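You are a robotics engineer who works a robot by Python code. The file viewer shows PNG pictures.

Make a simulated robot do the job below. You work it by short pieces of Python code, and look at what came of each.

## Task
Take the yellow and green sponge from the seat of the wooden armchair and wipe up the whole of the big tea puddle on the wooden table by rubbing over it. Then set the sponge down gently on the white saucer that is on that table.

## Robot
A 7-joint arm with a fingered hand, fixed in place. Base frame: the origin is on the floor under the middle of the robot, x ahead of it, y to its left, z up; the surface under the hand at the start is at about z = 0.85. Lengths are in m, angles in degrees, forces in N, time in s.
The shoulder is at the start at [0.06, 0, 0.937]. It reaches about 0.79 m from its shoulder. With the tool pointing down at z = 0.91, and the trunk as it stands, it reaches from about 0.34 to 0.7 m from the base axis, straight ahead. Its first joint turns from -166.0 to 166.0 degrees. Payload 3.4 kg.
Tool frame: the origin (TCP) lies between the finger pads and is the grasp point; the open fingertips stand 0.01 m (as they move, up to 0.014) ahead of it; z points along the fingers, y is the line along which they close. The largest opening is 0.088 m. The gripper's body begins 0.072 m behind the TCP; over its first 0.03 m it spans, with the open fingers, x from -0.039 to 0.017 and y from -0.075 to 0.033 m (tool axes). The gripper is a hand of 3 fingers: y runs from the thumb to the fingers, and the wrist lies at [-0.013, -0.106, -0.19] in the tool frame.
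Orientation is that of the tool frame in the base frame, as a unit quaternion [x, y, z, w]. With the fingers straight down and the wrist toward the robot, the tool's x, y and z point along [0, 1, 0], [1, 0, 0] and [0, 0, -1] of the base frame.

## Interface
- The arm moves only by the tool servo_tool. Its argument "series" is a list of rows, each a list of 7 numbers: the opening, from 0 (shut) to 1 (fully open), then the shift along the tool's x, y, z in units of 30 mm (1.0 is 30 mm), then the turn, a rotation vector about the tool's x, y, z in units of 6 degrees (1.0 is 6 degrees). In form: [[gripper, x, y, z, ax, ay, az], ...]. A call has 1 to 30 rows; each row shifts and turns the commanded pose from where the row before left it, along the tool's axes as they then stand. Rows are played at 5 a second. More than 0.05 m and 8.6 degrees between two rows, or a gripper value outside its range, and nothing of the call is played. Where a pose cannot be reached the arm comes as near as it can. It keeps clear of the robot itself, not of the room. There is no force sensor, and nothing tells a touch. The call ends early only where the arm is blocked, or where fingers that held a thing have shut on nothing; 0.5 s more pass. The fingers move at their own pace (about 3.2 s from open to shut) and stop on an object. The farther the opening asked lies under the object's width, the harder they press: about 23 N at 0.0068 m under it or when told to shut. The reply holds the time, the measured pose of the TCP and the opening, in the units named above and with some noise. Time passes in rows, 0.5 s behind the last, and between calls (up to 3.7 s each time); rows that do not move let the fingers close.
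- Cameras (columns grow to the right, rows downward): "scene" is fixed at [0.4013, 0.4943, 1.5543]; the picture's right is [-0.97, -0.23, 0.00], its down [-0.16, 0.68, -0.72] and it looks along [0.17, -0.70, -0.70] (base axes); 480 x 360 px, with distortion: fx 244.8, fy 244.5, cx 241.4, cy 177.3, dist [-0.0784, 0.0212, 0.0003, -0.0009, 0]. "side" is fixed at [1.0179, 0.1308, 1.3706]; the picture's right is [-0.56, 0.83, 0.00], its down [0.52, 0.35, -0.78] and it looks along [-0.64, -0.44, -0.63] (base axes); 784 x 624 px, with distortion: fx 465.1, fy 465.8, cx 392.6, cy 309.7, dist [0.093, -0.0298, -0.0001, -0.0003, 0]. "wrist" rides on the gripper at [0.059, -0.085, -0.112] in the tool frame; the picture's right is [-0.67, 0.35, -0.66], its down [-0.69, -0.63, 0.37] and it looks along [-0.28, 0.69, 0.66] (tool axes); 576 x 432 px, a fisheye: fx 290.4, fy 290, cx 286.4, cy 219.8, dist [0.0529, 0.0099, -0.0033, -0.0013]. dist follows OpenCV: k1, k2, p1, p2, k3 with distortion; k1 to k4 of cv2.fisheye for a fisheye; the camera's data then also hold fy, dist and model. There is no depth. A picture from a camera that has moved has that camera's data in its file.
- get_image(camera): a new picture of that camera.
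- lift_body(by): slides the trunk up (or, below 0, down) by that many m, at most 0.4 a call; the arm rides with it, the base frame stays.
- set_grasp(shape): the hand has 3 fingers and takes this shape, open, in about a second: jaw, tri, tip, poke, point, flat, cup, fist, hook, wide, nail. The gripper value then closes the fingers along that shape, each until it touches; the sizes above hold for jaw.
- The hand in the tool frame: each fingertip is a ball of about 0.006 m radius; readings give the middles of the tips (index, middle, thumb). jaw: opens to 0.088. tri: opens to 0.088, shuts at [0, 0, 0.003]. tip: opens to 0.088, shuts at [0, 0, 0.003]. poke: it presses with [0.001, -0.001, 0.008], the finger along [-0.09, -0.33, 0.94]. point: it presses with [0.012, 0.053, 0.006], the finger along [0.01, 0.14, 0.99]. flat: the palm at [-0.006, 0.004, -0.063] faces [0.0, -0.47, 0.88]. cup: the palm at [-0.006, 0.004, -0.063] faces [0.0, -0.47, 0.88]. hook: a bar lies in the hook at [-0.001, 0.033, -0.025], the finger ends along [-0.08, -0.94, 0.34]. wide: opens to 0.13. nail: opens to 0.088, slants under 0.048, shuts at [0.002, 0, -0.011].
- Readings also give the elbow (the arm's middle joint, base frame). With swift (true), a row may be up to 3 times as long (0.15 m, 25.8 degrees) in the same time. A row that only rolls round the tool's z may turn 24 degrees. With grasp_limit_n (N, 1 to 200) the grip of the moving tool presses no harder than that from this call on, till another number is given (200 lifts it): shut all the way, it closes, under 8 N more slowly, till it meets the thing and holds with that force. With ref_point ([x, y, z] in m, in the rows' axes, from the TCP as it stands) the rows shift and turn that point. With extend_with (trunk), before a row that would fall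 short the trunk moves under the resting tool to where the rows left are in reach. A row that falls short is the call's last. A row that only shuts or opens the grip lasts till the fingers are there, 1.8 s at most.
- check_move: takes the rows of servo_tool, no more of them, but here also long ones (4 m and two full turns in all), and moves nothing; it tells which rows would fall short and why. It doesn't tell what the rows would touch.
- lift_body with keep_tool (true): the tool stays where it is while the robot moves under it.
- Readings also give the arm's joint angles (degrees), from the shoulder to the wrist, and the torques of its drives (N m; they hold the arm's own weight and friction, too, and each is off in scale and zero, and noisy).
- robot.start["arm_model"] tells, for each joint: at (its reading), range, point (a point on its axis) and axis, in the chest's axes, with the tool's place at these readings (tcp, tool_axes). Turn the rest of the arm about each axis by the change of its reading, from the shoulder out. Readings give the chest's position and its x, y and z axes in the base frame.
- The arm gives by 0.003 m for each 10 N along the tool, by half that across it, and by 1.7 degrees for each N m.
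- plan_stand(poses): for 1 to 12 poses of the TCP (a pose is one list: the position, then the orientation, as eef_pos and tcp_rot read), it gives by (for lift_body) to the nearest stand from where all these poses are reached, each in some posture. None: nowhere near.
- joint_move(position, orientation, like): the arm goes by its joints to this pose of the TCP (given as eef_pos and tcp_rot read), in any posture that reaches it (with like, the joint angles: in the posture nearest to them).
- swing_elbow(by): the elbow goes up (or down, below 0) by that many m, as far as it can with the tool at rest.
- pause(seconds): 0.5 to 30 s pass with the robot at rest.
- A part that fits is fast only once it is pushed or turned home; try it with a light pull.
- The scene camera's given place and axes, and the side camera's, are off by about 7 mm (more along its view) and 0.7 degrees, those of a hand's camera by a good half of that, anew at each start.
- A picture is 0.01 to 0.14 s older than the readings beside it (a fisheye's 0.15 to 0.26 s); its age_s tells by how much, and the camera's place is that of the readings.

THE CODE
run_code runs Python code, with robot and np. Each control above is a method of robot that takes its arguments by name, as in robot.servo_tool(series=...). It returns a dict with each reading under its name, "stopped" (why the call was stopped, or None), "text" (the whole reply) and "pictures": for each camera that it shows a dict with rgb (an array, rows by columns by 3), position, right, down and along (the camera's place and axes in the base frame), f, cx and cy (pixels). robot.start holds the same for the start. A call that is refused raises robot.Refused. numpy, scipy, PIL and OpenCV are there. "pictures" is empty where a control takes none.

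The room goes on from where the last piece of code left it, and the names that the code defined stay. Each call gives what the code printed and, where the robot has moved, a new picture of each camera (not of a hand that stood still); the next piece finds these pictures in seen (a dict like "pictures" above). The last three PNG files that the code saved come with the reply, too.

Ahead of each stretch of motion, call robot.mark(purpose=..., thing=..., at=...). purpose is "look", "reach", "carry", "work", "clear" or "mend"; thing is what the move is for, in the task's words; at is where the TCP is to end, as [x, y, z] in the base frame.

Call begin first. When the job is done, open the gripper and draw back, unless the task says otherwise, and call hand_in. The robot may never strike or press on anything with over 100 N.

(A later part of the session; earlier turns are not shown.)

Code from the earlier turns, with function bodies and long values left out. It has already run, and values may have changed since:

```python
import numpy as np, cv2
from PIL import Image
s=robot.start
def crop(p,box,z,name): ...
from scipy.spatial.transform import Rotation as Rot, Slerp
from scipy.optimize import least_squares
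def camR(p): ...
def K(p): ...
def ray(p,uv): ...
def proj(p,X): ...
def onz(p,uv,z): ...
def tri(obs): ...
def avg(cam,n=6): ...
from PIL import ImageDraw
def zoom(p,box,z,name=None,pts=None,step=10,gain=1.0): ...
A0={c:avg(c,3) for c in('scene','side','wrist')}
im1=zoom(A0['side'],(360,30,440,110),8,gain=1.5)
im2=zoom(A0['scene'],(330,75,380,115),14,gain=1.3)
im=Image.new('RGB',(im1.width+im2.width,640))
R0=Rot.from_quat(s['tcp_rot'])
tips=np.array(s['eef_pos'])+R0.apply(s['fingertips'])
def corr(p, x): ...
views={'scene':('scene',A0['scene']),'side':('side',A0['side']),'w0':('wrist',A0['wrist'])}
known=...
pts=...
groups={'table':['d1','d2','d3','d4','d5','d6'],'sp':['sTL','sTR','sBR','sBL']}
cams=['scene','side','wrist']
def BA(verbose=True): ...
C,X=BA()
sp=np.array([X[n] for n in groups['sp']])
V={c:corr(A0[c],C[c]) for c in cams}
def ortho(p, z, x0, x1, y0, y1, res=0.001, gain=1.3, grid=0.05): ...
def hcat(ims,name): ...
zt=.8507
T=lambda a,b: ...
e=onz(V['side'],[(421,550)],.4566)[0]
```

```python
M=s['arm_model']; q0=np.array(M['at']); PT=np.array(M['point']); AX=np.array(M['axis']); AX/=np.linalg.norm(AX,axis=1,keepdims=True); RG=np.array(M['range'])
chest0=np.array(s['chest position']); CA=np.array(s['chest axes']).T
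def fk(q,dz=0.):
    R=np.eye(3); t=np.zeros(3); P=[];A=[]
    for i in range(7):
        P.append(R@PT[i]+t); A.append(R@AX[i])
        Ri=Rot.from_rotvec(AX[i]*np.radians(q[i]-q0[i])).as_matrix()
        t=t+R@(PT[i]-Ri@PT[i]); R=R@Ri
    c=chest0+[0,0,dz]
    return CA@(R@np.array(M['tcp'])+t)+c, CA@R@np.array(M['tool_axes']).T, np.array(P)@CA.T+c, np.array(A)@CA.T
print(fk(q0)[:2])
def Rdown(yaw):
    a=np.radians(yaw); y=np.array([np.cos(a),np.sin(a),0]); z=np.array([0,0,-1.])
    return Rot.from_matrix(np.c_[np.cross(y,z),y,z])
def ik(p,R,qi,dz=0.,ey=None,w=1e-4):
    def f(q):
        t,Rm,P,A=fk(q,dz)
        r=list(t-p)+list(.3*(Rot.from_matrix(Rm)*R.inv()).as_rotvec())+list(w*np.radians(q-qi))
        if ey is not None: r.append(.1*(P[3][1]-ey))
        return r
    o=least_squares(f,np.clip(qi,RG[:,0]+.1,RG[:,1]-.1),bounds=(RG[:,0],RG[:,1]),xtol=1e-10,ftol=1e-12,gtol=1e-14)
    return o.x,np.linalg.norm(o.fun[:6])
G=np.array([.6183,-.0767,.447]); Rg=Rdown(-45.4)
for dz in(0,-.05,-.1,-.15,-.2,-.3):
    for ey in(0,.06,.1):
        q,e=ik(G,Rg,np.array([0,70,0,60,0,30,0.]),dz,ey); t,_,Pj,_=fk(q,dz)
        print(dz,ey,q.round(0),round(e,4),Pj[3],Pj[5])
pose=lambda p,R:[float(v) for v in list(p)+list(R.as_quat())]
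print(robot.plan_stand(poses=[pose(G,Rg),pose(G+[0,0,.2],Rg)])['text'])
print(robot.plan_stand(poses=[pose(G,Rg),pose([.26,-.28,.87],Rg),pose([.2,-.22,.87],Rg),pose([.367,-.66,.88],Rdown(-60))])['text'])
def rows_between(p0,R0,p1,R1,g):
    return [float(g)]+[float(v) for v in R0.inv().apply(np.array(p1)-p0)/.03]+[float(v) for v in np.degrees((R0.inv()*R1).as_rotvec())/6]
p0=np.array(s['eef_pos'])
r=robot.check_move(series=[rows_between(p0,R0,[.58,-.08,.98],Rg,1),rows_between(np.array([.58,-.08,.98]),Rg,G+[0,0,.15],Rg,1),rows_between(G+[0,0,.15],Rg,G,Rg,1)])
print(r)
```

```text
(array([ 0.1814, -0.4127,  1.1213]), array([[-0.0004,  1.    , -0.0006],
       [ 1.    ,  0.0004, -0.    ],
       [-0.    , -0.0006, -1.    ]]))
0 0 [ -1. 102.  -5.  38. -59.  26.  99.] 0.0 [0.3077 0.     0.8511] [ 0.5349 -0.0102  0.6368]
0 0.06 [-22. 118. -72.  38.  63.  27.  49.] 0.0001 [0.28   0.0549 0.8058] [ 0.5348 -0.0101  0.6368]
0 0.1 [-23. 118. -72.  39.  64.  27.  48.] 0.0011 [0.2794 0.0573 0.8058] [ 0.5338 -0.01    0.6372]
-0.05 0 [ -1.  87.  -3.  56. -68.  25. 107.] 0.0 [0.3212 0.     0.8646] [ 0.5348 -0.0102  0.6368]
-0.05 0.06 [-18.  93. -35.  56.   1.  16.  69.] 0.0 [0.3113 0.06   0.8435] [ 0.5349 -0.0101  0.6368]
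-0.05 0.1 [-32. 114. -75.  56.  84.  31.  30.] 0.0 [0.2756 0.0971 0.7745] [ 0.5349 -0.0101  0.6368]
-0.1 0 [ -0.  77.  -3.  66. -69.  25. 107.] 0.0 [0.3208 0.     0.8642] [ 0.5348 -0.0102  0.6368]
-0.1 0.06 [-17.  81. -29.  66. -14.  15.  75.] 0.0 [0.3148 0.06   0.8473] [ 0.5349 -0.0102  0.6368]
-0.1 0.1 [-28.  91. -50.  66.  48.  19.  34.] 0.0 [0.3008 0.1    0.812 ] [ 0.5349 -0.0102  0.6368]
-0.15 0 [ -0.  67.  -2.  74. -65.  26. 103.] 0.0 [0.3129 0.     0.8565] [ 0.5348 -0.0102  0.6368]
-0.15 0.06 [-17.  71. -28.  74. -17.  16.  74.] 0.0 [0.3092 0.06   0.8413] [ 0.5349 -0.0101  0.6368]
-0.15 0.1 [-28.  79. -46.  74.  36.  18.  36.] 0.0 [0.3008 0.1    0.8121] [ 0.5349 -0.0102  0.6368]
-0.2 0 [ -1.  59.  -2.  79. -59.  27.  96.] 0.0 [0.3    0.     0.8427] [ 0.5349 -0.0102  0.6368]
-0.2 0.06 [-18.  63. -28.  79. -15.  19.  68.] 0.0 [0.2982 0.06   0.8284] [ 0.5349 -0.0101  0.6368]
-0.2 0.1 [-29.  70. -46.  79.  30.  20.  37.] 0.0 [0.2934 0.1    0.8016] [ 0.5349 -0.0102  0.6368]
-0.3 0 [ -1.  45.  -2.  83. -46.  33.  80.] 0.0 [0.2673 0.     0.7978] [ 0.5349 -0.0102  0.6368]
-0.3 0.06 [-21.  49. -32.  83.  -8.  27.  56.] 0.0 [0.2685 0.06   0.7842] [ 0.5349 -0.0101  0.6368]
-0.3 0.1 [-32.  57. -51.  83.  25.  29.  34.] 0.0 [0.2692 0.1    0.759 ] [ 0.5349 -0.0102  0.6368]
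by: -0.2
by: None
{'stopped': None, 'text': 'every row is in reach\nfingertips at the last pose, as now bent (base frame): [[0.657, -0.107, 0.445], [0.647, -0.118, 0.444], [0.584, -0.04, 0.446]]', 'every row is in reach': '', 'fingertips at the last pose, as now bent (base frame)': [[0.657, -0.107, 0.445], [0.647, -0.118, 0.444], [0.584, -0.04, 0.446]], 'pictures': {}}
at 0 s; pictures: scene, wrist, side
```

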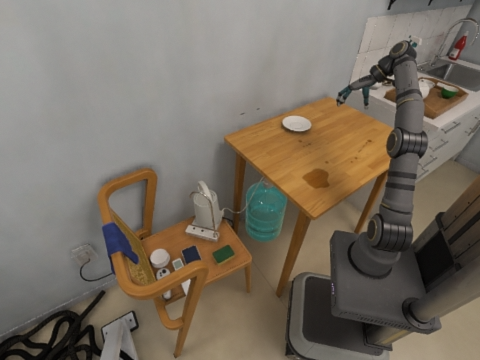

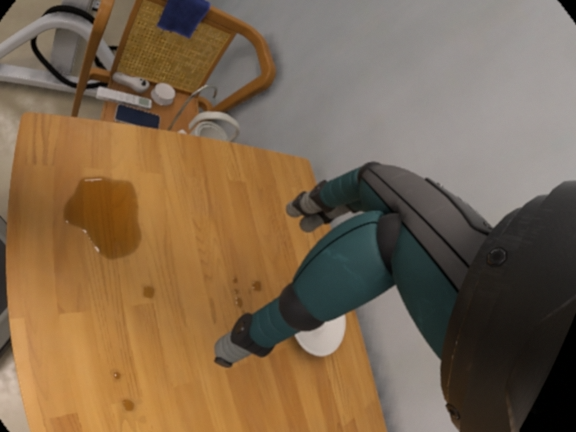

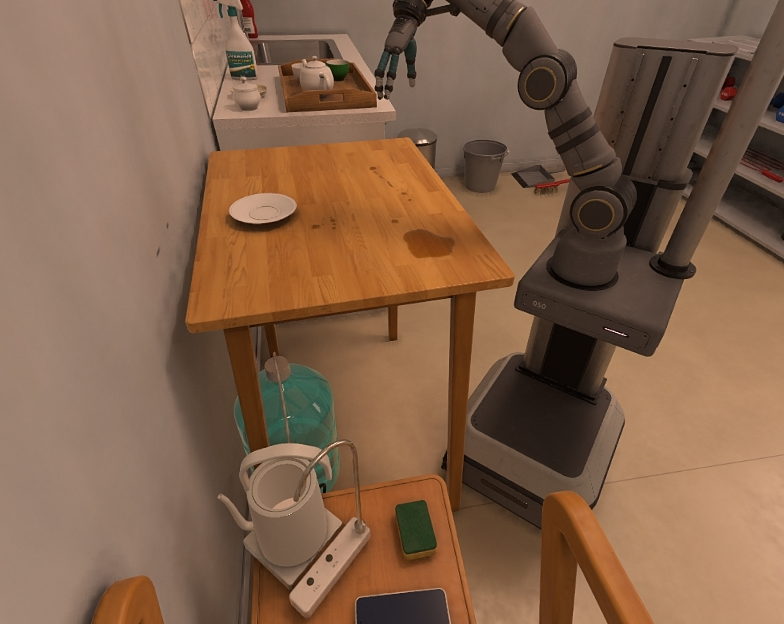

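```python
def up(p,box,z):
    return cv2.resize(np.ascontiguousarray(p['rgb'][box[1]:box[3],box[0]:box[2]]),None,fx=z,fy=z,interpolation=cv2.INTER_CUBIC).astype(float)
def contour(mask,box,z):
    cs,_=cv2.findContours(mask.astype(np.uint8),cv2.RETR_EXTERNAL,cv2.CHAIN_APPROX_NONE)
    c=max(cs,key=cv2.contourArea)[:,0].astype(float)
    return (c+.5)/z-.5+box[:2]
rim={}
for c,box in(('scene',(275,112,316,136)),('side',(220,185,305,232)),('wrist',(290,312,350,362))):
    a=up(V[c],box,8); b=a[...,2]; hi=np.percentile(b,80); lo=np.percentile(b,20); print(c,lo,hi)
    k=contour(b>(lo+hi)/2,box,8)[::8]
    if c=='wrist': k=k[(k[:,1]-334)+(k[:,0]-294)*.42>6]
    rim[c]=k
def fr(x):
    return np.concatenate([np.linalg.norm(onz(V[c],k,x[2])[:,:2]-x[:2],axis=1)-x[3] for c,k in rim.items()])
o=least_squares(fr,[.367,-.66,.87,.075],loss='soft_l1',f_scale=.002); print(o.x,np.std(o.fun)); SAU=o.x
th=np.linspace(0,2*np.pi,40); circ=lambda c,r,z:np.c_[c[0]+r*np.cos(th),c[1]+r*np.sin(th),np.full(40,z)]
hcat([zoom(V['scene'],(275,108,316,140),12,pts=proj(V['scene'],circ(SAU,SAU[3],SAU[2]))),zoom(V['side'],(220,180,305,235),8,pts=np.r_[proj(V['side'],circ(SAU,SAU[3],SAU[2])),proj(V['side'],circ(SAU,.033,.857))]),zoom(V['wrist'],(285,305,355,365),6,pts=proj(V['wrist'],circ(SAU,SAU[3],SAU[2])))],'a.png')
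def Rt(yaw,phi=36,al=2):
    return Rdown(yaw)*Rot.from_euler('y',phi,degrees=True)*Rot.from_euler('x',-al,degrees=True)
W=np.array([-.013,-.106,-.19])
for phi in(25,30,35,40,45):
    R=Rt(-45.4,phi); w=R.apply(W); hd=np.degrees(np.arctan2(-w[1],-w[0]))
    yaw=-45.4+np.degrees(np.arctan2(SAU[1],SAU[0]-.06))-hd
    Rs=Rt(yaw,phi); ps=np.array([SAU[0],SAU[1],.886])
    print(phi,w,round(yaw,1),np.linalg.norm(ps+Rs.apply(W)-[.0595,-.001,.937]),robot.plan_stand(poses=[pose(ps,Rs)])['text'],'|',robot.check_move(series=[rows_between(p0,R0,ps+[0,0,.05],Rs,1),rows_between(ps+[0,0,.05],Rs,ps,Rs,1)])['text'][:250])
print('platform corner',T((333,232),(518,283)))
```

```text
scene 52.0 166.0
side 34.0 130.0
wrist 41.0 170.0
[ 0.3647 -0.6655  0.8702  0.0756] 0.0010922776418304772
25 [-0.1435  0.0166  0.1632] -104.2 0.5974577824891394 by: None | would fall short: row 1, 2 (row 1: the arm is stretched; short by 0.053 m and 15.0 degrees; no clear posture reaches the last pose from here; it does with the tool turned by [-24.0, -16.0, -8.0] degrees about the base axes; with extend_with the robot
30 [-0.1533  0.0069  0.1547] -108.2 0.5869798186083347 by: None | would fall short: row 1, 2 (row 1: the arm is stretched; short by 0.035 m and 11.0 degrees; no clear posture reaches the last pose from here; it does with the tool turned by [-24.0, -14.0, -10.0] degrees about the base axes; with extend_with the robo
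35 [-0.1627 -0.0023  0.1451] -111.6 0.576284998859274 by: None | would fall short: row 1, 2 (row 1: the arm is stretched; short by 0.016 m and 5.0 degrees; the last pose is in reach with the trunk moved by 0.05 m; with extend_with the robot looks for a place from which the rows are in reach)
fingertips at the last
40 [-0.1713 -0.0109  0.1343] -114.4 0.5657076021592373 by: None | every row is in reach
fingertips at the last pose, as now bent (base frame): [[0.349, -0.711, 0.889], [0.339, -0.708, 0.879], [0.388, -0.62, 0.884]]
45 [-0.1793 -0.0187  0.1225] -116.8 0.5555472774978505 by: None | every row is in reach
fingertips at the last pose, as now bent (base frame): [[0.347, -0.71, 0.889], [0.338, -0.707, 0.879], [0.39, -0.621, 0.884]]
platform corner (array([ 0.1739, -0.094 ,  0.7673]), [0.0043, 0.0043])
at 0 s; pictures: scene, wrist, side, a.png
```

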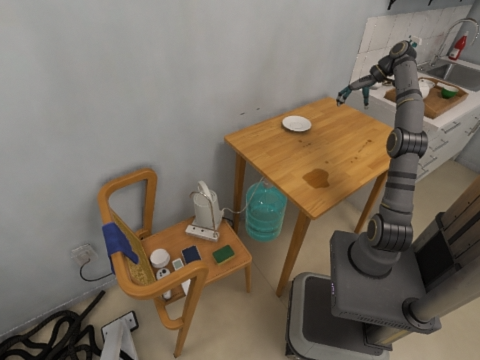

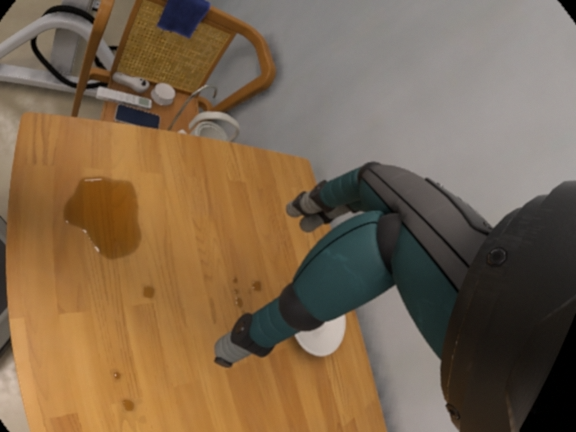

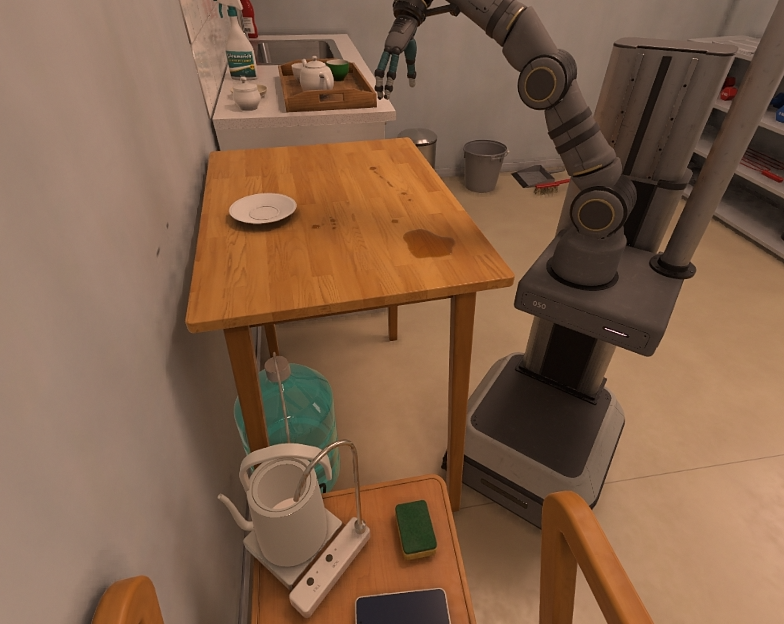

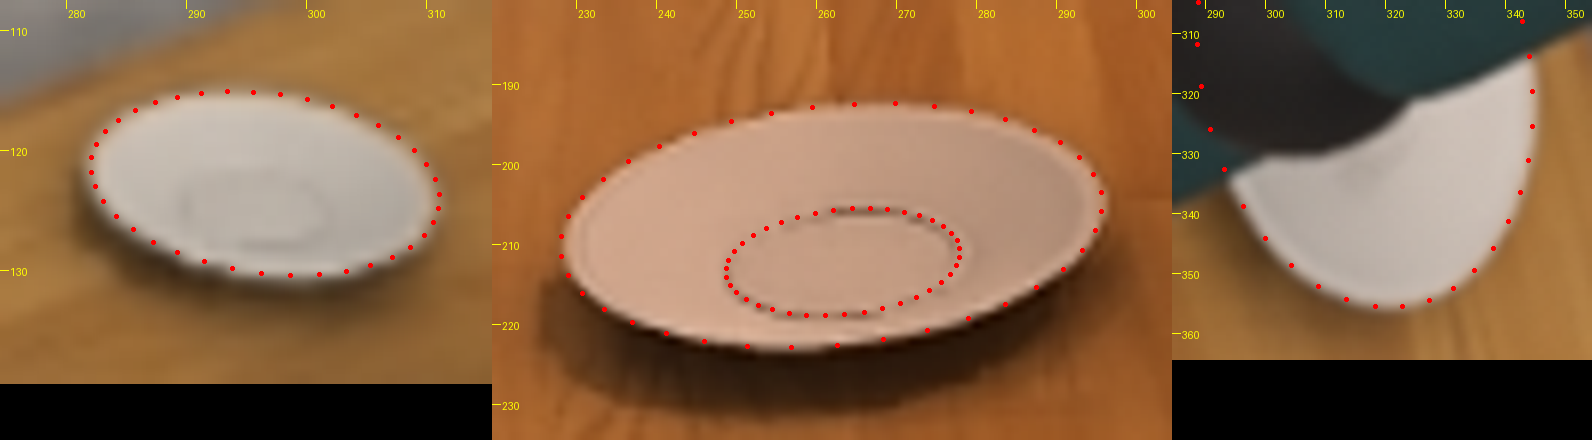

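```python
Rg=Rt(-45.4,38,2)
tc=np.array([.265,-.078]); tu=np.array([.7127,-.4913])-[.2649,-.0814]; tu/=np.linalg.norm(tu); tv=np.array([tu[1],-tu[0]])
def dtable(Xs):
    Xs=np.atleast_2d(Xs); a=(Xs[:,:2]-tc)@tu; b=(Xs[:,:2]-tc)@tv
    d=np.c_[np.maximum(0,np.maximum(-a,a-.61)),np.maximum(0,np.maximum(-b,b-.81)),np.maximum(0,Xs[:,2]-zt)]
    return np.linalg.norm(d,axis=1)
def dseg(Xs,a,b):
    a=np.array(a);b=np.array(b); t=np.clip((Xs-a)@(b-a)/((b-a)@(b-a)),0,1); return np.linalg.norm(Xs-a-t[:,None]*(b-a),axis=1)
def body(q,dz):
    t,R,Pj,_=fk(q,dz); L=lambda a,b,r,n=8:[(a+(b-a)*u,r) for u in np.linspace(0,1,n)]
    B=L(Pj[1],Pj[3],.05)+[(Pj[3],.06)]+L(Pj[3],Pj[5],.045)+L(Pj[5],t+R@[-.011,-.03,-.09],.045)
    B+=[(t+R@v,r) for v,r in(([0,.05,0],.02),([0,-.05,0],.012),([0,.04,-.05],.025),([.059,-.085,-.112],.03))]
    return np.array([b[0] for b in B]),np.array([b[1] for b in B])
def clear(q,dz):
    Xs,r=body(q,dz)
    return np.array([(dtable(Xs)-r).min(),(dseg(Xs,[.683,-.164,.43],[.69,-.164,.76])-r-.006).min(),min((dseg(Xs,[.62,.15,.76],[.68,.2,0])-r-.03).min(),(dseg(Xs,[.62,.15,.76],[.85,.33,.8])-r-.03).min())])
for zp in(.75,.85):
  for ey in(.05,.08):
    q1,e=ik(np.array([.6183,-.0767,zp]),Rg,np.array([-20,50,30,80,0,30,0.]),0,ey,1e-5)
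    print(zp,ey,q1.round(1),e,fk(q1)[2][3])
    for u in np.linspace(0,1,11):
        q=q0+(q1-q0)*u; print('   ',fk(q)[0],clear(q,0))
    dz=.55-zp
    print('  lowered',clear(q1,dz/2),clear(q1,dz)); q=q1
    for z in(.525,.5,.475,.45):
        q,e=ik(np.array([.6183,-.0767,z]),Rg,q,dz); print('  ',z,q.round(0),fk(q,dz)[2][3],clear(q,dz))
```

```text
0.75 0.05 [-20.   46.2 -38.2 105.3 -40.1 -25.6 109.7] 4.2856414651773474e-09 [0.261  0.05   1.0978]
    [ 0.1814 -0.4127  1.1213] [0.1708 0.6085 0.5269]
    [ 0.2378 -0.4386  1.0662] [0.1677 0.5552 0.5269]
    [ 0.2926 -0.453   1.0097] [0.1283 0.5068 0.5269]
    [ 0.3452 -0.4574  0.9562] [0.0734 0.4635 0.5268]
    [ 0.3969 -0.4521  0.9094] [0.0298 0.4009 0.5246]
    [ 0.45   -0.4352  0.8714] [-0.0022  0.3229  0.4975]
    [ 0.5049 -0.4024  0.8413] [-0.02    0.2508  0.4336]
    [ 0.5579 -0.3491  0.8167] [-0.02    0.1886  0.3644]
    [ 0.6009 -0.2737  0.7942] [0.0176 0.1158 0.2913]
    [ 0.6237 -0.1798  0.7719] [0.0666 0.0442 0.2208]
    [ 0.6183 -0.0767  0.75  ] [0.0818 0.0371 0.1521]
  lowered [0.0669 0.0359 0.1349] [0.0578 0.0347 0.1418]
   0.525 [-20.  51. -39. 104. -35. -28. 108.] [0.2729 0.0557 0.8795] [0.0656 0.0344 0.1441]
   0.5 [-20.  56. -38. 103. -31. -31. 106.] [0.2835 0.0599 0.8601] [0.0721 0.0341 0.1464]
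   0.475 [-20.  61. -38. 101. -27. -32. 105.] [0.2927 0.0627 0.84  ] [0.0759 0.0338 0.1488]
   0.45 [-20.  66. -38.  98. -23. -34. 104.] [0.3004 0.0642 0.8192] [0.0759 0.0336 0.1511]
0.75 0.08 [-28.2  52.1 -48.8 105.3 -43.5 -30.5 121.3] 4.14090051289489e-09 [0.2651 0.08   1.0793]
    [ 0.1814 -0.4127  1.1213] [0.1708 0.6085 0.5269]
    [ 0.2385 -0.4415  1.0605] [0.1672 0.5538 0.5269]
    [ 0.2933 -0.4579  0.9987] [0.1161 0.506  0.5269]
    [ 0.3453 -0.4641  0.9416] [0.0581 0.4656 0.5268]
    [ 0.3966 -0.4607  0.8937] [0.0146 0.3865 0.521 ]
    [ 0.4504 -0.4451  0.8571] [-0.0145  0.3085  0.4928]
    [ 0.5075 -0.4121  0.8302] [-0.02    0.2367  0.4293]
    [ 0.5628 -0.3565  0.8091] [-0.02    0.1752  0.3595]
    [ 0.6066 -0.2773  0.7897] [0.0184 0.1112 0.2859]
    [ 0.6276 -0.1802  0.7697] [0.0659 0.0424 0.2169]
    [ 0.6183 -0.0767  0.75  ] [0.0817 0.0371 0.1521]
  lowered [0.0747 0.0359 0.1349] [0.0735 0.0347 0.1418]
   0.525 [-28.  57. -48. 104. -38. -33. 119.] [0.2754 0.0845 0.8601] [0.0759 0.0344 0.1441]
   0.5 [-27.  62. -47. 103. -33. -34. 117.] [0.2844 0.0876 0.8401] [0.0759 0.0341 0.1464]
   0.475 [-27.  66. -47. 101. -29. -36. 116.] [0.292  0.0893 0.8197] [0.0759 0.0338 0.1488]
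   0.45 [-26.  71. -46.  98. -25. -37. 115.] [0.2982 0.0898 0.799 ] [0.0759 0.0336 0.1511]
0.85 0.05 [-27.1  32.9 -47.3 105.2 -75.5 -20.2 140.9] 6.9448941669805056e-09 [0.2143 0.05   1.1432]
    [ 0.1814 -0.4127  1.1213] [0.1708 0.6085 0.5269]
    [ 0.2266 -0.4362  1.0718] [0.1683 0.5658 0.5269]
    [ 0.2686 -0.4533  1.0265] [0.1424 0.5357 0.5269]
    [ 0.3103 -0.466   0.9904] [0.1081 0.5059 0.5268]
    [ 0.3573 -0.4721  0.9661] [0.0917 0.438  0.5258]
    [ 0.4144 -0.4656  0.9525] [0.0834 0.3764 0.5202]
    [ 0.481  -0.4374  0.9442] [0.0665 0.3186 0.4834]
    [ 0.549  -0.3805  0.9337] [0.0514 0.2622 0.4182]
    [ 0.6036 -0.2946  0.9148] [0.0783 0.1767 0.3473]
    [ 0.6298 -0.1883  0.8859] [0.1105 0.1259 0.2778]
    [ 0.6183 -0.0767  0.85  ] [0.1347 0.0851 0.1711]
  lowered [0.0634 0.0365 0.1442] [0.0418 0.0347 0.1418]
   0.525 [-28.  38. -48. 106. -65. -23. 133.] [0.2278 0.059  0.8297] [0.0505 0.0344 0.1441]
   0.5 [-28.  42. -49. 106. -57. -26. 128.] [0.2412 0.0677 0.8141] [0.0592 0.0341 0.1464]
   0.475 [-29.  47. -49. 106. -50. -28. 124.] [0.2537 0.0752 0.7968] [0.0671 0.0338 0.1488]
   0.45 [-28.  52. -49. 105. -44. -31. 122.] [0.2652 0.0811 0.7785] [0.074  0.0336 0.1511]
0.85 0.08 [-35.6  39.7 -59.5 105.2 -73.2 -27.2 145.8] 5.317356734413854e-09 [0.2229 0.08   1.1262]
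    [ 0.1814 -0.4127  1.1213] [0.1708 0.6085 0.5269]
    [ 0.2286 -0.44    1.0662] [0.1678 0.5639 0.5269]
    [ 0.272  -0.4599  1.0159] [0.1315 0.5335 0.5268]
    [ 0.3148 -0.4743  0.9765] [0.0946 0.4933 0.5268]
    [ 0.3631 -0.4815  0.9514] [0.0784 0.4237 0.5234]
    [ 0.4224 -0.4744  0.9391] [0.0678 0.361  0.5129]
    [ 0.4914 -0.4435  0.933 ] [0.0529 0.3021 0.4754]
    [ 0.5601 -0.3822  0.9247] [0.0404 0.2517 0.4085]
    [ 0.6126 -0.2925  0.908 ] [0.0789 0.1656 0.3377]
    [ 0.6343 -0.1852  0.8818] [0.1105 0.1198 0.2735]
    [ 0.6183 -0.0767  0.85  ] [0.1347 0.0851 0.1711]
  lowered [0.0698 0.0365 0.1442] [0.0588 0.0347 0.1418]
   0.525 [-35.  44. -59. 106. -65. -29. 140.] [0.2348 0.0861 0.8124] [0.0654 0.0344 0.1441]
   0.5 [-34.  48. -58. 106. -57. -31. 135.] [0.2464 0.0922 0.7965] [0.0721 0.0341 0.1464]
   0.475 [-34.  53. -57. 106. -51. -33. 132.] [0.2574 0.0975 0.7792] [0.0759 0.0338 0.1488]
   0.45 [-33.  58. -56. 105. -45. -35. 129.] [0.2674 0.1016 0.7608] [0.0759 0.0336 0.1511]
at 0 s; pictures: none, as the robot has not moved
```

```python
for zp in(.8,.85,.9):
    q1,e=ik(np.array([.6183,-.0767,zp]),Rg,np.array([-30,40,-50,105,105,25,-40.]),0,.07,1e-5)
    print(zp,q1.round(1),e,fk(q1)[2][3])
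    for u in np.linspace(0,1,11):
        q=q0+(q1-q0)*u; print('   ',fk(q)[0],clear(q,0))
    dz=.56-zp
    print('  lowered',clear(q1,dz/2),clear(q1,dz)); q=q1
    for z in(.525,.5,.475,.45):
        q,e=ik(np.array([.6183,-.0767,z]),Rg,q,dz); print('  ',z,q.round(0),fk(q,dz)[2][3],clear(q,dz))
for dz in(0,.06):
  for yaw in(-45,-60):
    for p in([.2,-.24],[.27,-.21],[.33,-.27],[.24,-.36],[.2,-.32]):
        q,e=ik(np.r_[p,.873],Rt(yaw,38,2),np.array([60,10,0,120,60,80,-60.]),dz,None,1e-5); print(dz,yaw,p,q.round(0),round(e,4),fk(q,dz)[2][3])
```

```text
0.8 [-29.   43.  -50.1 106.1 123.3  26.  -51.1] 7.314353159110299e-10 [0.2417 0.07   1.1126]
    [ 0.1814 -0.4127  1.1213] [0.1708 0.6085 0.5269]
    [ 0.2762 -0.4083  1.0925] [0.1677 0.5268 0.5269]
    [ 0.3657 -0.3863  1.0642] [0.1649 0.4467 0.5269]
    [ 0.4457 -0.3514  1.0354] [0.1578 0.3708 0.5268]
    [ 0.5137 -0.3082  1.0051] [0.1258 0.3006 0.483 ]
    [ 0.568  -0.261   0.9723] [0.102  0.2363 0.4174]
    [ 0.6075 -0.2135  0.937 ] [0.1061 0.1783 0.3488]
    [ 0.6318 -0.1689  0.8999] [0.0977 0.1271 0.2862]
    [ 0.641 -0.13   0.863] [0.0946 0.0845 0.2313]
    [ 0.636  -0.0989  0.8288] [0.0975 0.0555 0.1867]
    [ 0.6183 -0.0767  0.8   ] [0.1046 0.0495 0.1556]
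  lowered [0.0694 0.0362 0.1391] [0.0604 0.0348 0.1409]
   0.525 [-29.  50. -50. 106. 133.  30. -56.] [0.2588 0.0799 0.848 ] [0.071  0.0344 0.1441]
   0.5 [-29.  55. -50. 105. 138.  32. -58.] [0.2697 0.0851 0.8292] [0.0759 0.0341 0.1464]
   0.475 [-28.  60. -49. 104. 143.  34. -60.] [0.2793 0.0888 0.8097] [0.0759 0.0338 0.1488]
   0.45 [-28.  64. -48. 102. 148.  35. -62.] [0.2875 0.0912 0.7896] [0.0759 0.0336 0.1511]
0.85 [-33.1  37.3 -55.7 105.2 105.9  24.8 -35.7] 1.0749796324323318e-10 [0.22   0.07   1.1327]
    [ 0.1814 -0.4127  1.1213] [0.1708 0.6085 0.5269]
    [ 0.2718 -0.4087  1.0935] [0.168  0.5299 0.5269]
    [ 0.3572 -0.3881  1.0656] [0.1657 0.452  0.5269]
    [ 0.4338 -0.3549  1.0375] [0.1633 0.3775 0.5268]
    [ 0.499  -0.3131  1.0089] [0.1348 0.3083 0.4903]
    [ 0.5515 -0.2669  0.9799] [0.1095 0.2462 0.4306]
    [ 0.5906 -0.2198  0.9505] [0.1184 0.1923 0.3642]
    [ 0.6161 -0.1751  0.9215] [0.118  0.1479 0.3036]
    [ 0.6287 -0.1352  0.8942] [0.1228 0.1142 0.2502]
    [ 0.629  -0.1021  0.8699] [0.1288 0.0928 0.2055]
    [ 0.6183 -0.0767  0.85  ] [0.1347 0.0851 0.1711]
  lowered [0.0691 0.0365 0.1458] [0.0531 0.0348 0.1409]
   0.525 [-33.  44. -56. 106. 118.  28. -44.] [0.2375 0.0805 0.8224] [0.0637 0.0344 0.1441]
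   0.5 [-33.  48. -55. 106. 126.  30. -48.] [0.2495 0.0871 0.8058] [0.0708 0.0341 0.1464]
   0.475 [-32.  53. -54. 106. 132.  32. -51.] [0.2607 0.0926 0.7879] [0.0759 0.0338 0.1488]
   0.45 [-32.  58. -54. 105. 138.  34. -54.] [0.2707 0.0969 0.7691] [0.0759 0.0336 0.1511]
0.9 [-37.6  33.  -62.  102.5  87.6  26.  -18.7] 9.734874125034122e-10 [0.2011 0.07   1.1467]
    [ 0.1814 -0.4127  1.1213] [0.1708 0.6085 0.5269]
    [ 0.2669 -0.4089  1.094 ] [0.1682 0.5332 0.5269]
    [ 0.3474 -0.3897  1.0666] [0.1662 0.458  0.5268]
    [ 0.4199 -0.3584  1.0394] [0.1649 0.3856 0.5268]
    [ 0.4821 -0.3188  1.0128] [0.1441 0.3183 0.4994]
    [ 0.5329 -0.2742  0.9873] [0.1197 0.2585 0.4455]
    [ 0.5718 -0.2282  0.9636] [0.1208 0.2083 0.3818]
    [ 0.5991 -0.1835  0.9423] [0.1367 0.1696 0.3238]
    [ 0.6153 -0.1423  0.9242] [0.1436 0.1438 0.2728]
    [ 0.6214 -0.1064  0.91  ] [0.1552 0.1308 0.2299]
    [ 0.6183 -0.0767  0.9   ] [0.1648 0.1289 0.1962]
  lowered [0.0711 0.0368 0.1536] [0.0476 0.0348 0.1409]
   0.525 [-36.  37. -59. 105. 101.  26. -30.] [0.2153 0.0743 0.7948] [0.0537 0.0344 0.1441]
   0.5 [-35.  41. -58. 106. 110.  27. -37.] [0.227  0.0799 0.7828] [0.06   0.0341 0.1464]
   0.475 [-34.  45. -58. 106. 118.  29. -43.] [0.239  0.0863 0.768 ] [0.0669 0.0338 0.1488]
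   0.45 [-34.  50. -57. 106. 126.  31. -47.] [0.2506 0.0924 0.7515] [0.0736 0.0336 0.1511]
0 -45 [0.2, -0.24] [ 78.  -8. -17. 141.  60.  62. -74.] 0.0 [0.0489 0.0007 1.1995]
0 -45 [0.27, -0.21] [ 71. -14.  -7. 147.  69.  51. -68.] 0.0 [0.0458 0.0259 1.198 ]
0 -45 [0.33, -0.27] [ 65.   2.  -5. 130.  74.  47. -65.] 0.0 [ 0.0755 -0.0416  1.1961]
0 -45 [0.24, -0.36] [ 75.  16. -14. 113.  66.  64. -68.] 0.0 [ 0.0783 -0.104   1.1779]
0 -45 [0.2, -0.32] [ 78.   9. -18. 123.  63.  66. -73.] 0.0 [ 0.0644 -0.0735  1.1894]
0 -60 [0.2, -0.24] [ 91. -15.  -5. 147.  65.  55. -67.] 0.0116 [0.0568 0.0352 1.1973]
0 -60 [0.27, -0.21] [ 68. -18.  -7. 147.  68.  40. -53.] 0.0307 [0.0372 0.0431 1.1951]
0 -60 [0.33, -0.27] [ 64.  -6.  -1. 139.  85.  33. -62.] 0.0 [ 0.062  -0.0078  1.1997]
0 -60 [0.24, -0.36] [ 73.   8. -14. 124.  73.  50. -65.] 0.0 [ 0.071  -0.0687  1.1906]
0 -60 [0.2, -0.32] [ 77.  -0. -17. 133.  69.  53. -69.] 0.0 [ 0.0566 -0.0345  1.1976]
0.06 -45 [0.2, -0.24] [ 78.   4. -18. 143.  69.  59. -90.] 0.0 [ 0.0596 -0.0536  1.2544]
0.06 -45 [0.27, -0.21] [ 74.   1.  -5. 147.  81.  50. -86.] 0.0085 [ 0.0671 -0.0377  1.257 ]
0.06 -45 [0.33, -0.27] [ 64.  12.  -6. 132.  86.  45. -82.] 0.0 [ 0.0951 -0.0813  1.2446]
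0.06 -45 [0.24, -0.36] [ 76.  24. -13. 115.  73.  61. -79.] 0.0 [ 0.0847 -0.1364  1.2206]
0.06 -45 [0.2, -0.32] [ 79.  18. -17. 125.  70.  63. -85.] 0.0 [ 0.071  -0.1127  1.2344]
0.06 -60 [0.2, -0.24] [ 91.   0.  -5. 147.  77.  52. -85.] 0.0218 [ 0.0555 -0.037   1.2572]
0.06 -60 [0.27, -0.21] [ 70.  -1.  -6. 147.  87.  41. -79.] 0.0426 [ 0.0663 -0.0297  1.2581]
0.06 -60 [0.33, -0.27] [ 61.   5.  -5. 141. 106.  34. -87.] 0.0 [ 0.0856 -0.0534  1.2531]
0.06 -60 [0.24, -0.36] [ 74.  17. -14. 126.  85.  49. -79.] 0.0 [ 0.0822 -0.1074  1.2361]
0.06 -60 [0.2, -0.32] [ 77.  11. -18. 135.  81.  53. -84.] 0.0 [ 0.0669 -0.0815  1.2469]
at 0 s; pictures: none, as the robot has not moved
```

```python
pa=np.array([.6165,-.0765,.83])
q1,e=ik(pa,Rg,np.array([-30,40,-50,105,112,25,-42.]),0,.07,1e-5); print(q1)
robot.mark(purpose='reach',thing='yellow and green sponge',at=[.618,-.077,.45])
r=robot.joint_move(position=[float(v) for v in pa],orientation=[float(v) for v in Rg.as_quat()],like=[float(v) for v in q1])
print(r['text'])
q=np.array(r['joint angles']); dz=r['chest position'][2]-chest0[2]
for d in(0,-.1,-.2,-.27): print(clear(q,dz+d))
```

```text
[-31.5732  39.0683 -53.4288 106.2869 113.4823  25.0153 -42.8311]
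time_s: 3.5
eef_pos: [0.6173, -0.0752, 0.8296]
tcp_rot: [0.877, 0.354, 0.308, -0.108]
width: 0.0879
shape: jaw
fingertips: [[0.0049, 0.0494, 0.0021], [-0.0097, 0.0502, 0.0025], [0.0003, -0.0505, 0.0007]]
joint angles: [-30.9, 38.3, -52.4, 106.6, 114.1, 24.3, -44.2]
joint torques: [0.19, -8.49, -2.96, -3.46, 0.11, -0.01, 0.1]
elbow: [0.2279, 0.0673, 1.1282]
trunk travel left (down, up): [-0.41, 0.18]
chest position: [-0.0002, 0.0009, 0.9378]
chest axes: [[1.0, 0.0, 0.0001], [0.0, 1.0, -0.0006], [-0.0001, 0.0006, 1.0]]
[0.1216 0.071  0.1646]
[0.0755 0.0381 0.1544]
[0.0536 0.0369 0.1359]
[0.0531 0.036  0.142 ]
at 3 s; pictures: scene, wrist, side
```

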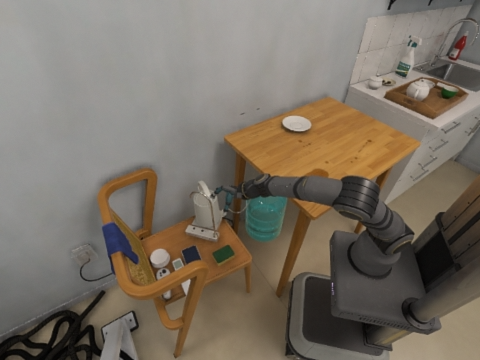

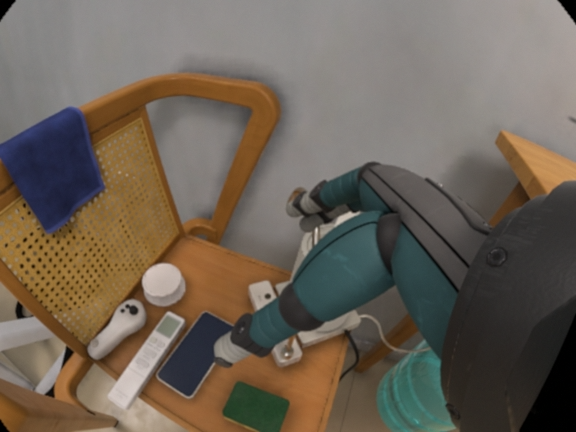

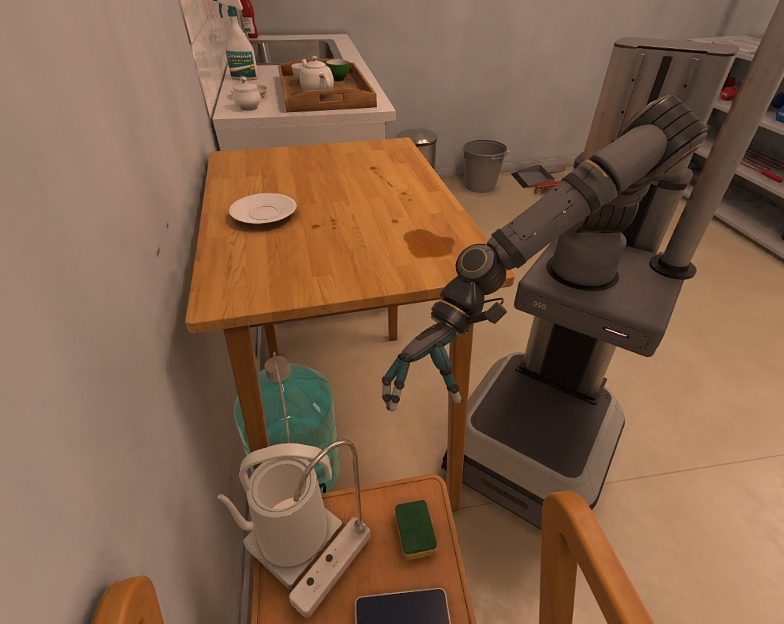

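```python
A1={c:avg(c,3) for c in cams}; r1=r
def tipsof(r): return np.array(r['eef_pos'])+Rot.from_quat(r['tcp_rot']).apply(r['fingertips'])
t1=tipsof(r1); V1={c:corr(A1[c],C[c]) for c in cams}
for c in cams: print(c,proj(V1[c],t1))
hcat([zoom(V1['side'],(370,340,480,420),7,pts=proj(V1['side'],t1),gain=1.5),zoom(V1['scene'],(190,170,260,245),9,pts=proj(V1['scene'],t1),gain=1.5)],'a.png')
zoom(V1['wrist'],(200,310,340,432),8,'b.png',pts=proj(V1['wrist'],np.r_[sp,[[.6831,-.1643,.4616]]]),gain=1.5)
zoom(V1['wrist'],(240,160,380,380),4,'c.png',pts=proj(V1['wrist'],[[.6831,-.1643,z] for z in np.arange(.46,.76,.04)]+[[t1[0,0],t1[0,1],z] for z in np.arange(.46,.82,.01)]),gain=1.5)
```

```text
scene [[211.1143 195.8872]
 [213.7807 196.1988]
 [224.1231 213.8152]]
side [[392.2493 405.9755]
 [390.2987 404.1818]
 [456.8715 397.2163]]
wrist [[290.0004 209.1299]
 [304.5465 223.8952]
 [222.4059 351.9304]]
at 3 s; pictures: a.png, b.png, c.png
```

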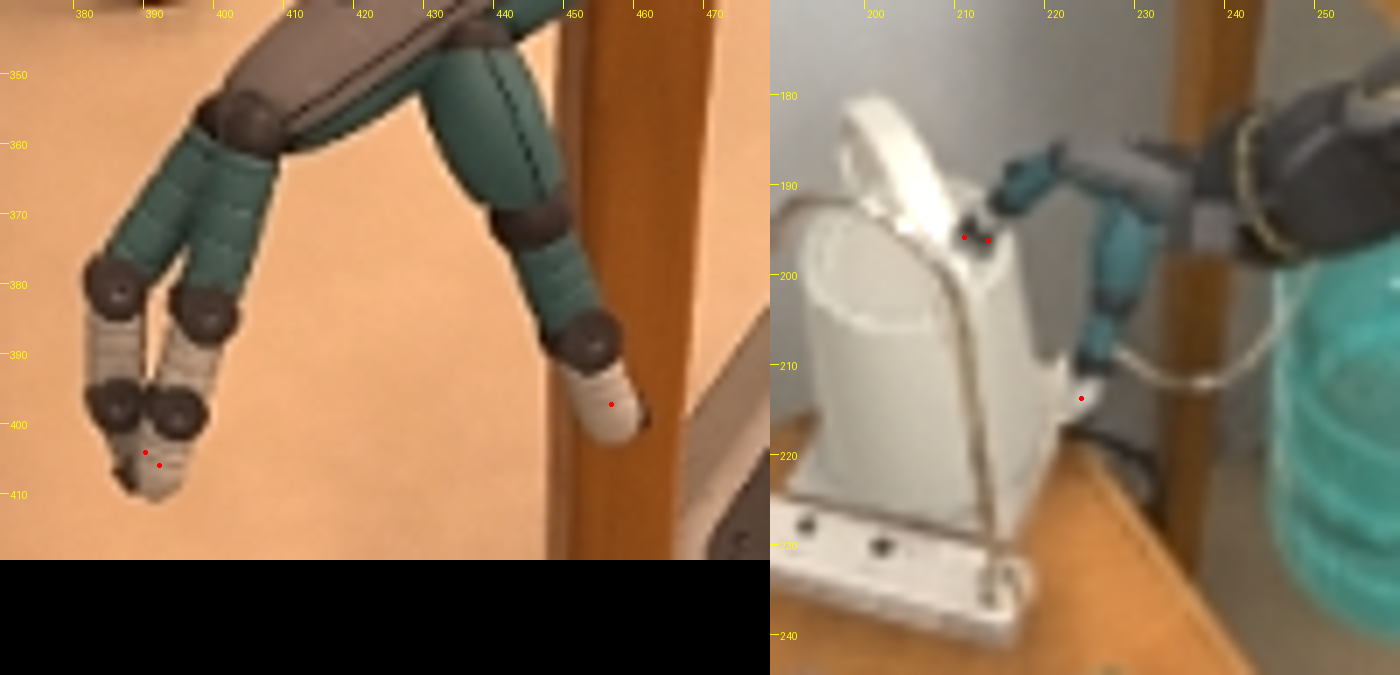

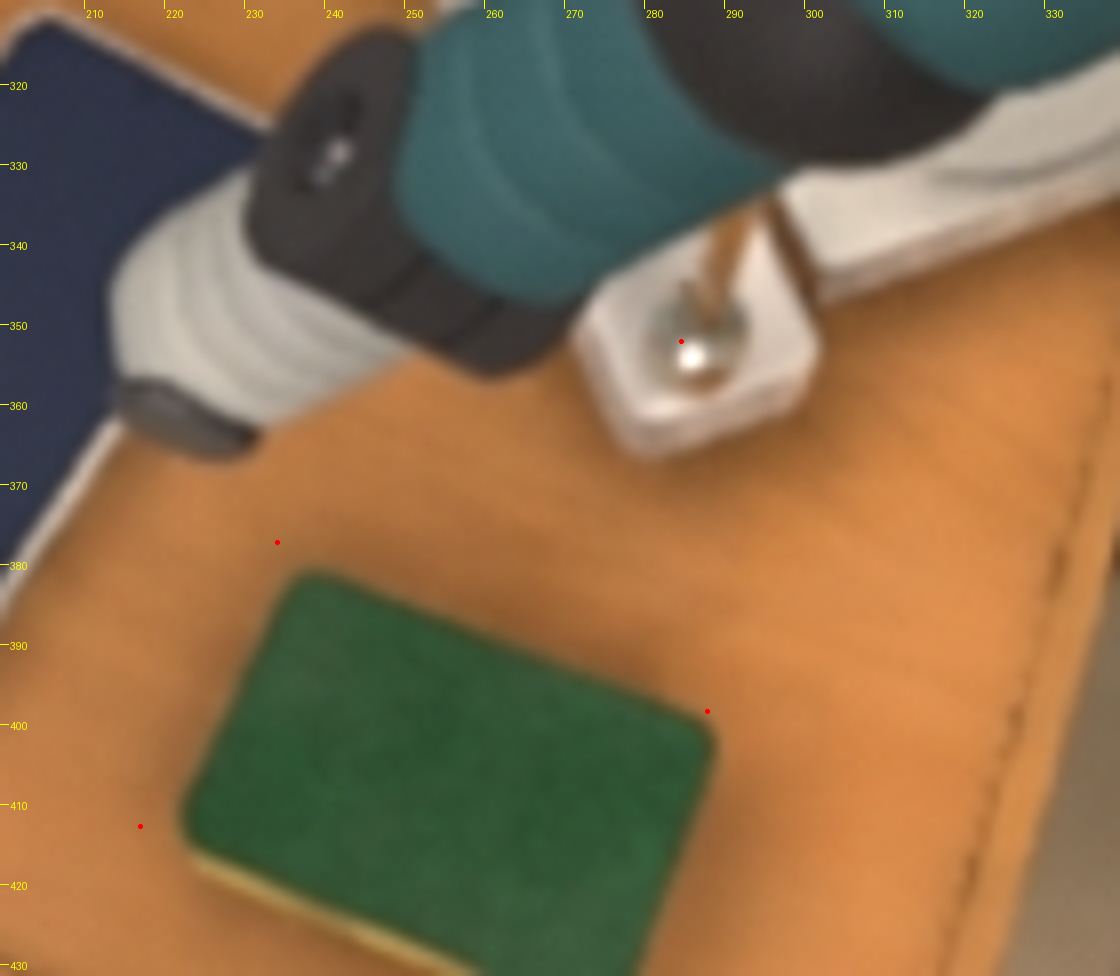

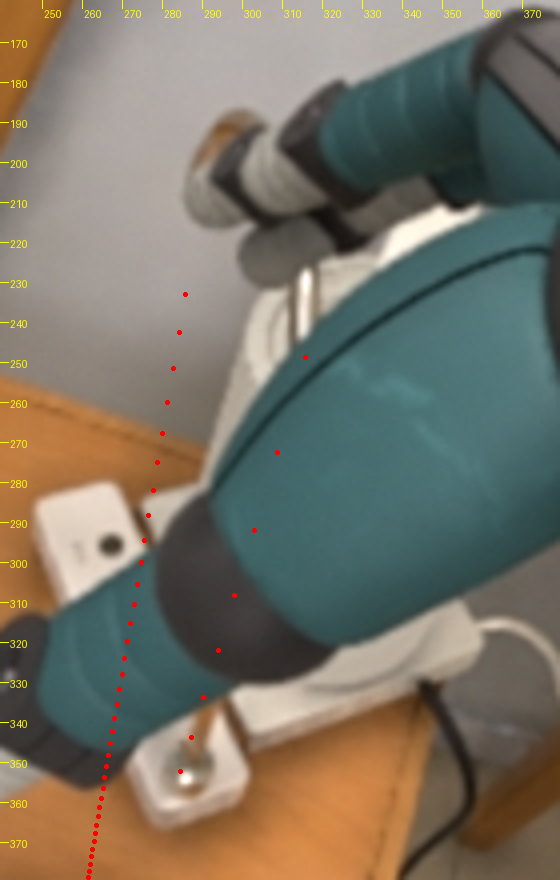

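```python
r=robot.lift_body(by=-.28); print(r['text']); r2=r
A2={c:avg(c,4) for c in cams}; V2={c:corr(A2[c],C[c]) for c in cams}; t2=tipsof(r2)
print(proj(V2['wrist'],sp))
for c in cams: print(c,proj(V2[c],t2))
zoom(V2['wrist'],(180,220,400,420),5,'b.png',pts=proj(V2['wrist'],sp),gain=1.5)
hcat([zoom(V2['side'],(375,465,465,570),7,pts=proj(V2['side'],t2),gain=1.5),zoom(V2['scene'],(200,220,255,275),12,pts=proj(V2['scene'],t2),gain=1.5)],'a.png')
```

```text
time_s: 7.3
eef_pos: [0.6163, -0.0756, 0.5505]
tcp_rot: [0.877, 0.354, 0.307, -0.107]
width: 0.0879
shape: jaw
fingertips: [[0.0049, 0.0494, 0.0021], [-0.0097, 0.0502, 0.0025], [0.0003, -0.0505, 0.0007]]
joint angles: [-30.8, 38.1, -52.4, 106.4, 113.3, 24.3, -43.7]
joint torques: [0.18, -7.32, -3.06, -3.76, 0.2, 0.15, 0.05]
elbow: [0.2237, 0.067, 0.8487]
trunk travel left (down, up): [-0.13, 0.46]
chest position: [0.0003, 0.0005, 0.6561]
chest axes: [[1.0, 0.0, 0.0001], [0.0, 1.0, -0.0005], [-0.0001, 0.0005, 1.0]]
[[329.8088 324.4132]
 [307.6819 397.7387]
 [189.5571 349.6722]
 [227.2352 286.6878]]
scene [[216.4679 235.2819]
 [218.6327 235.1561]
 [227.4113 251.884 ]]
side [[391.861  504.8883]
 [390.2893 501.7548]
 [444.0259 495.5752]]
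wrist [[293.6804 210.5953]
 [308.1213 225.2795]
 [227.4356 353.5941]]
at 7 s; pictures: scene, wrist, side, b.png, a.png
```

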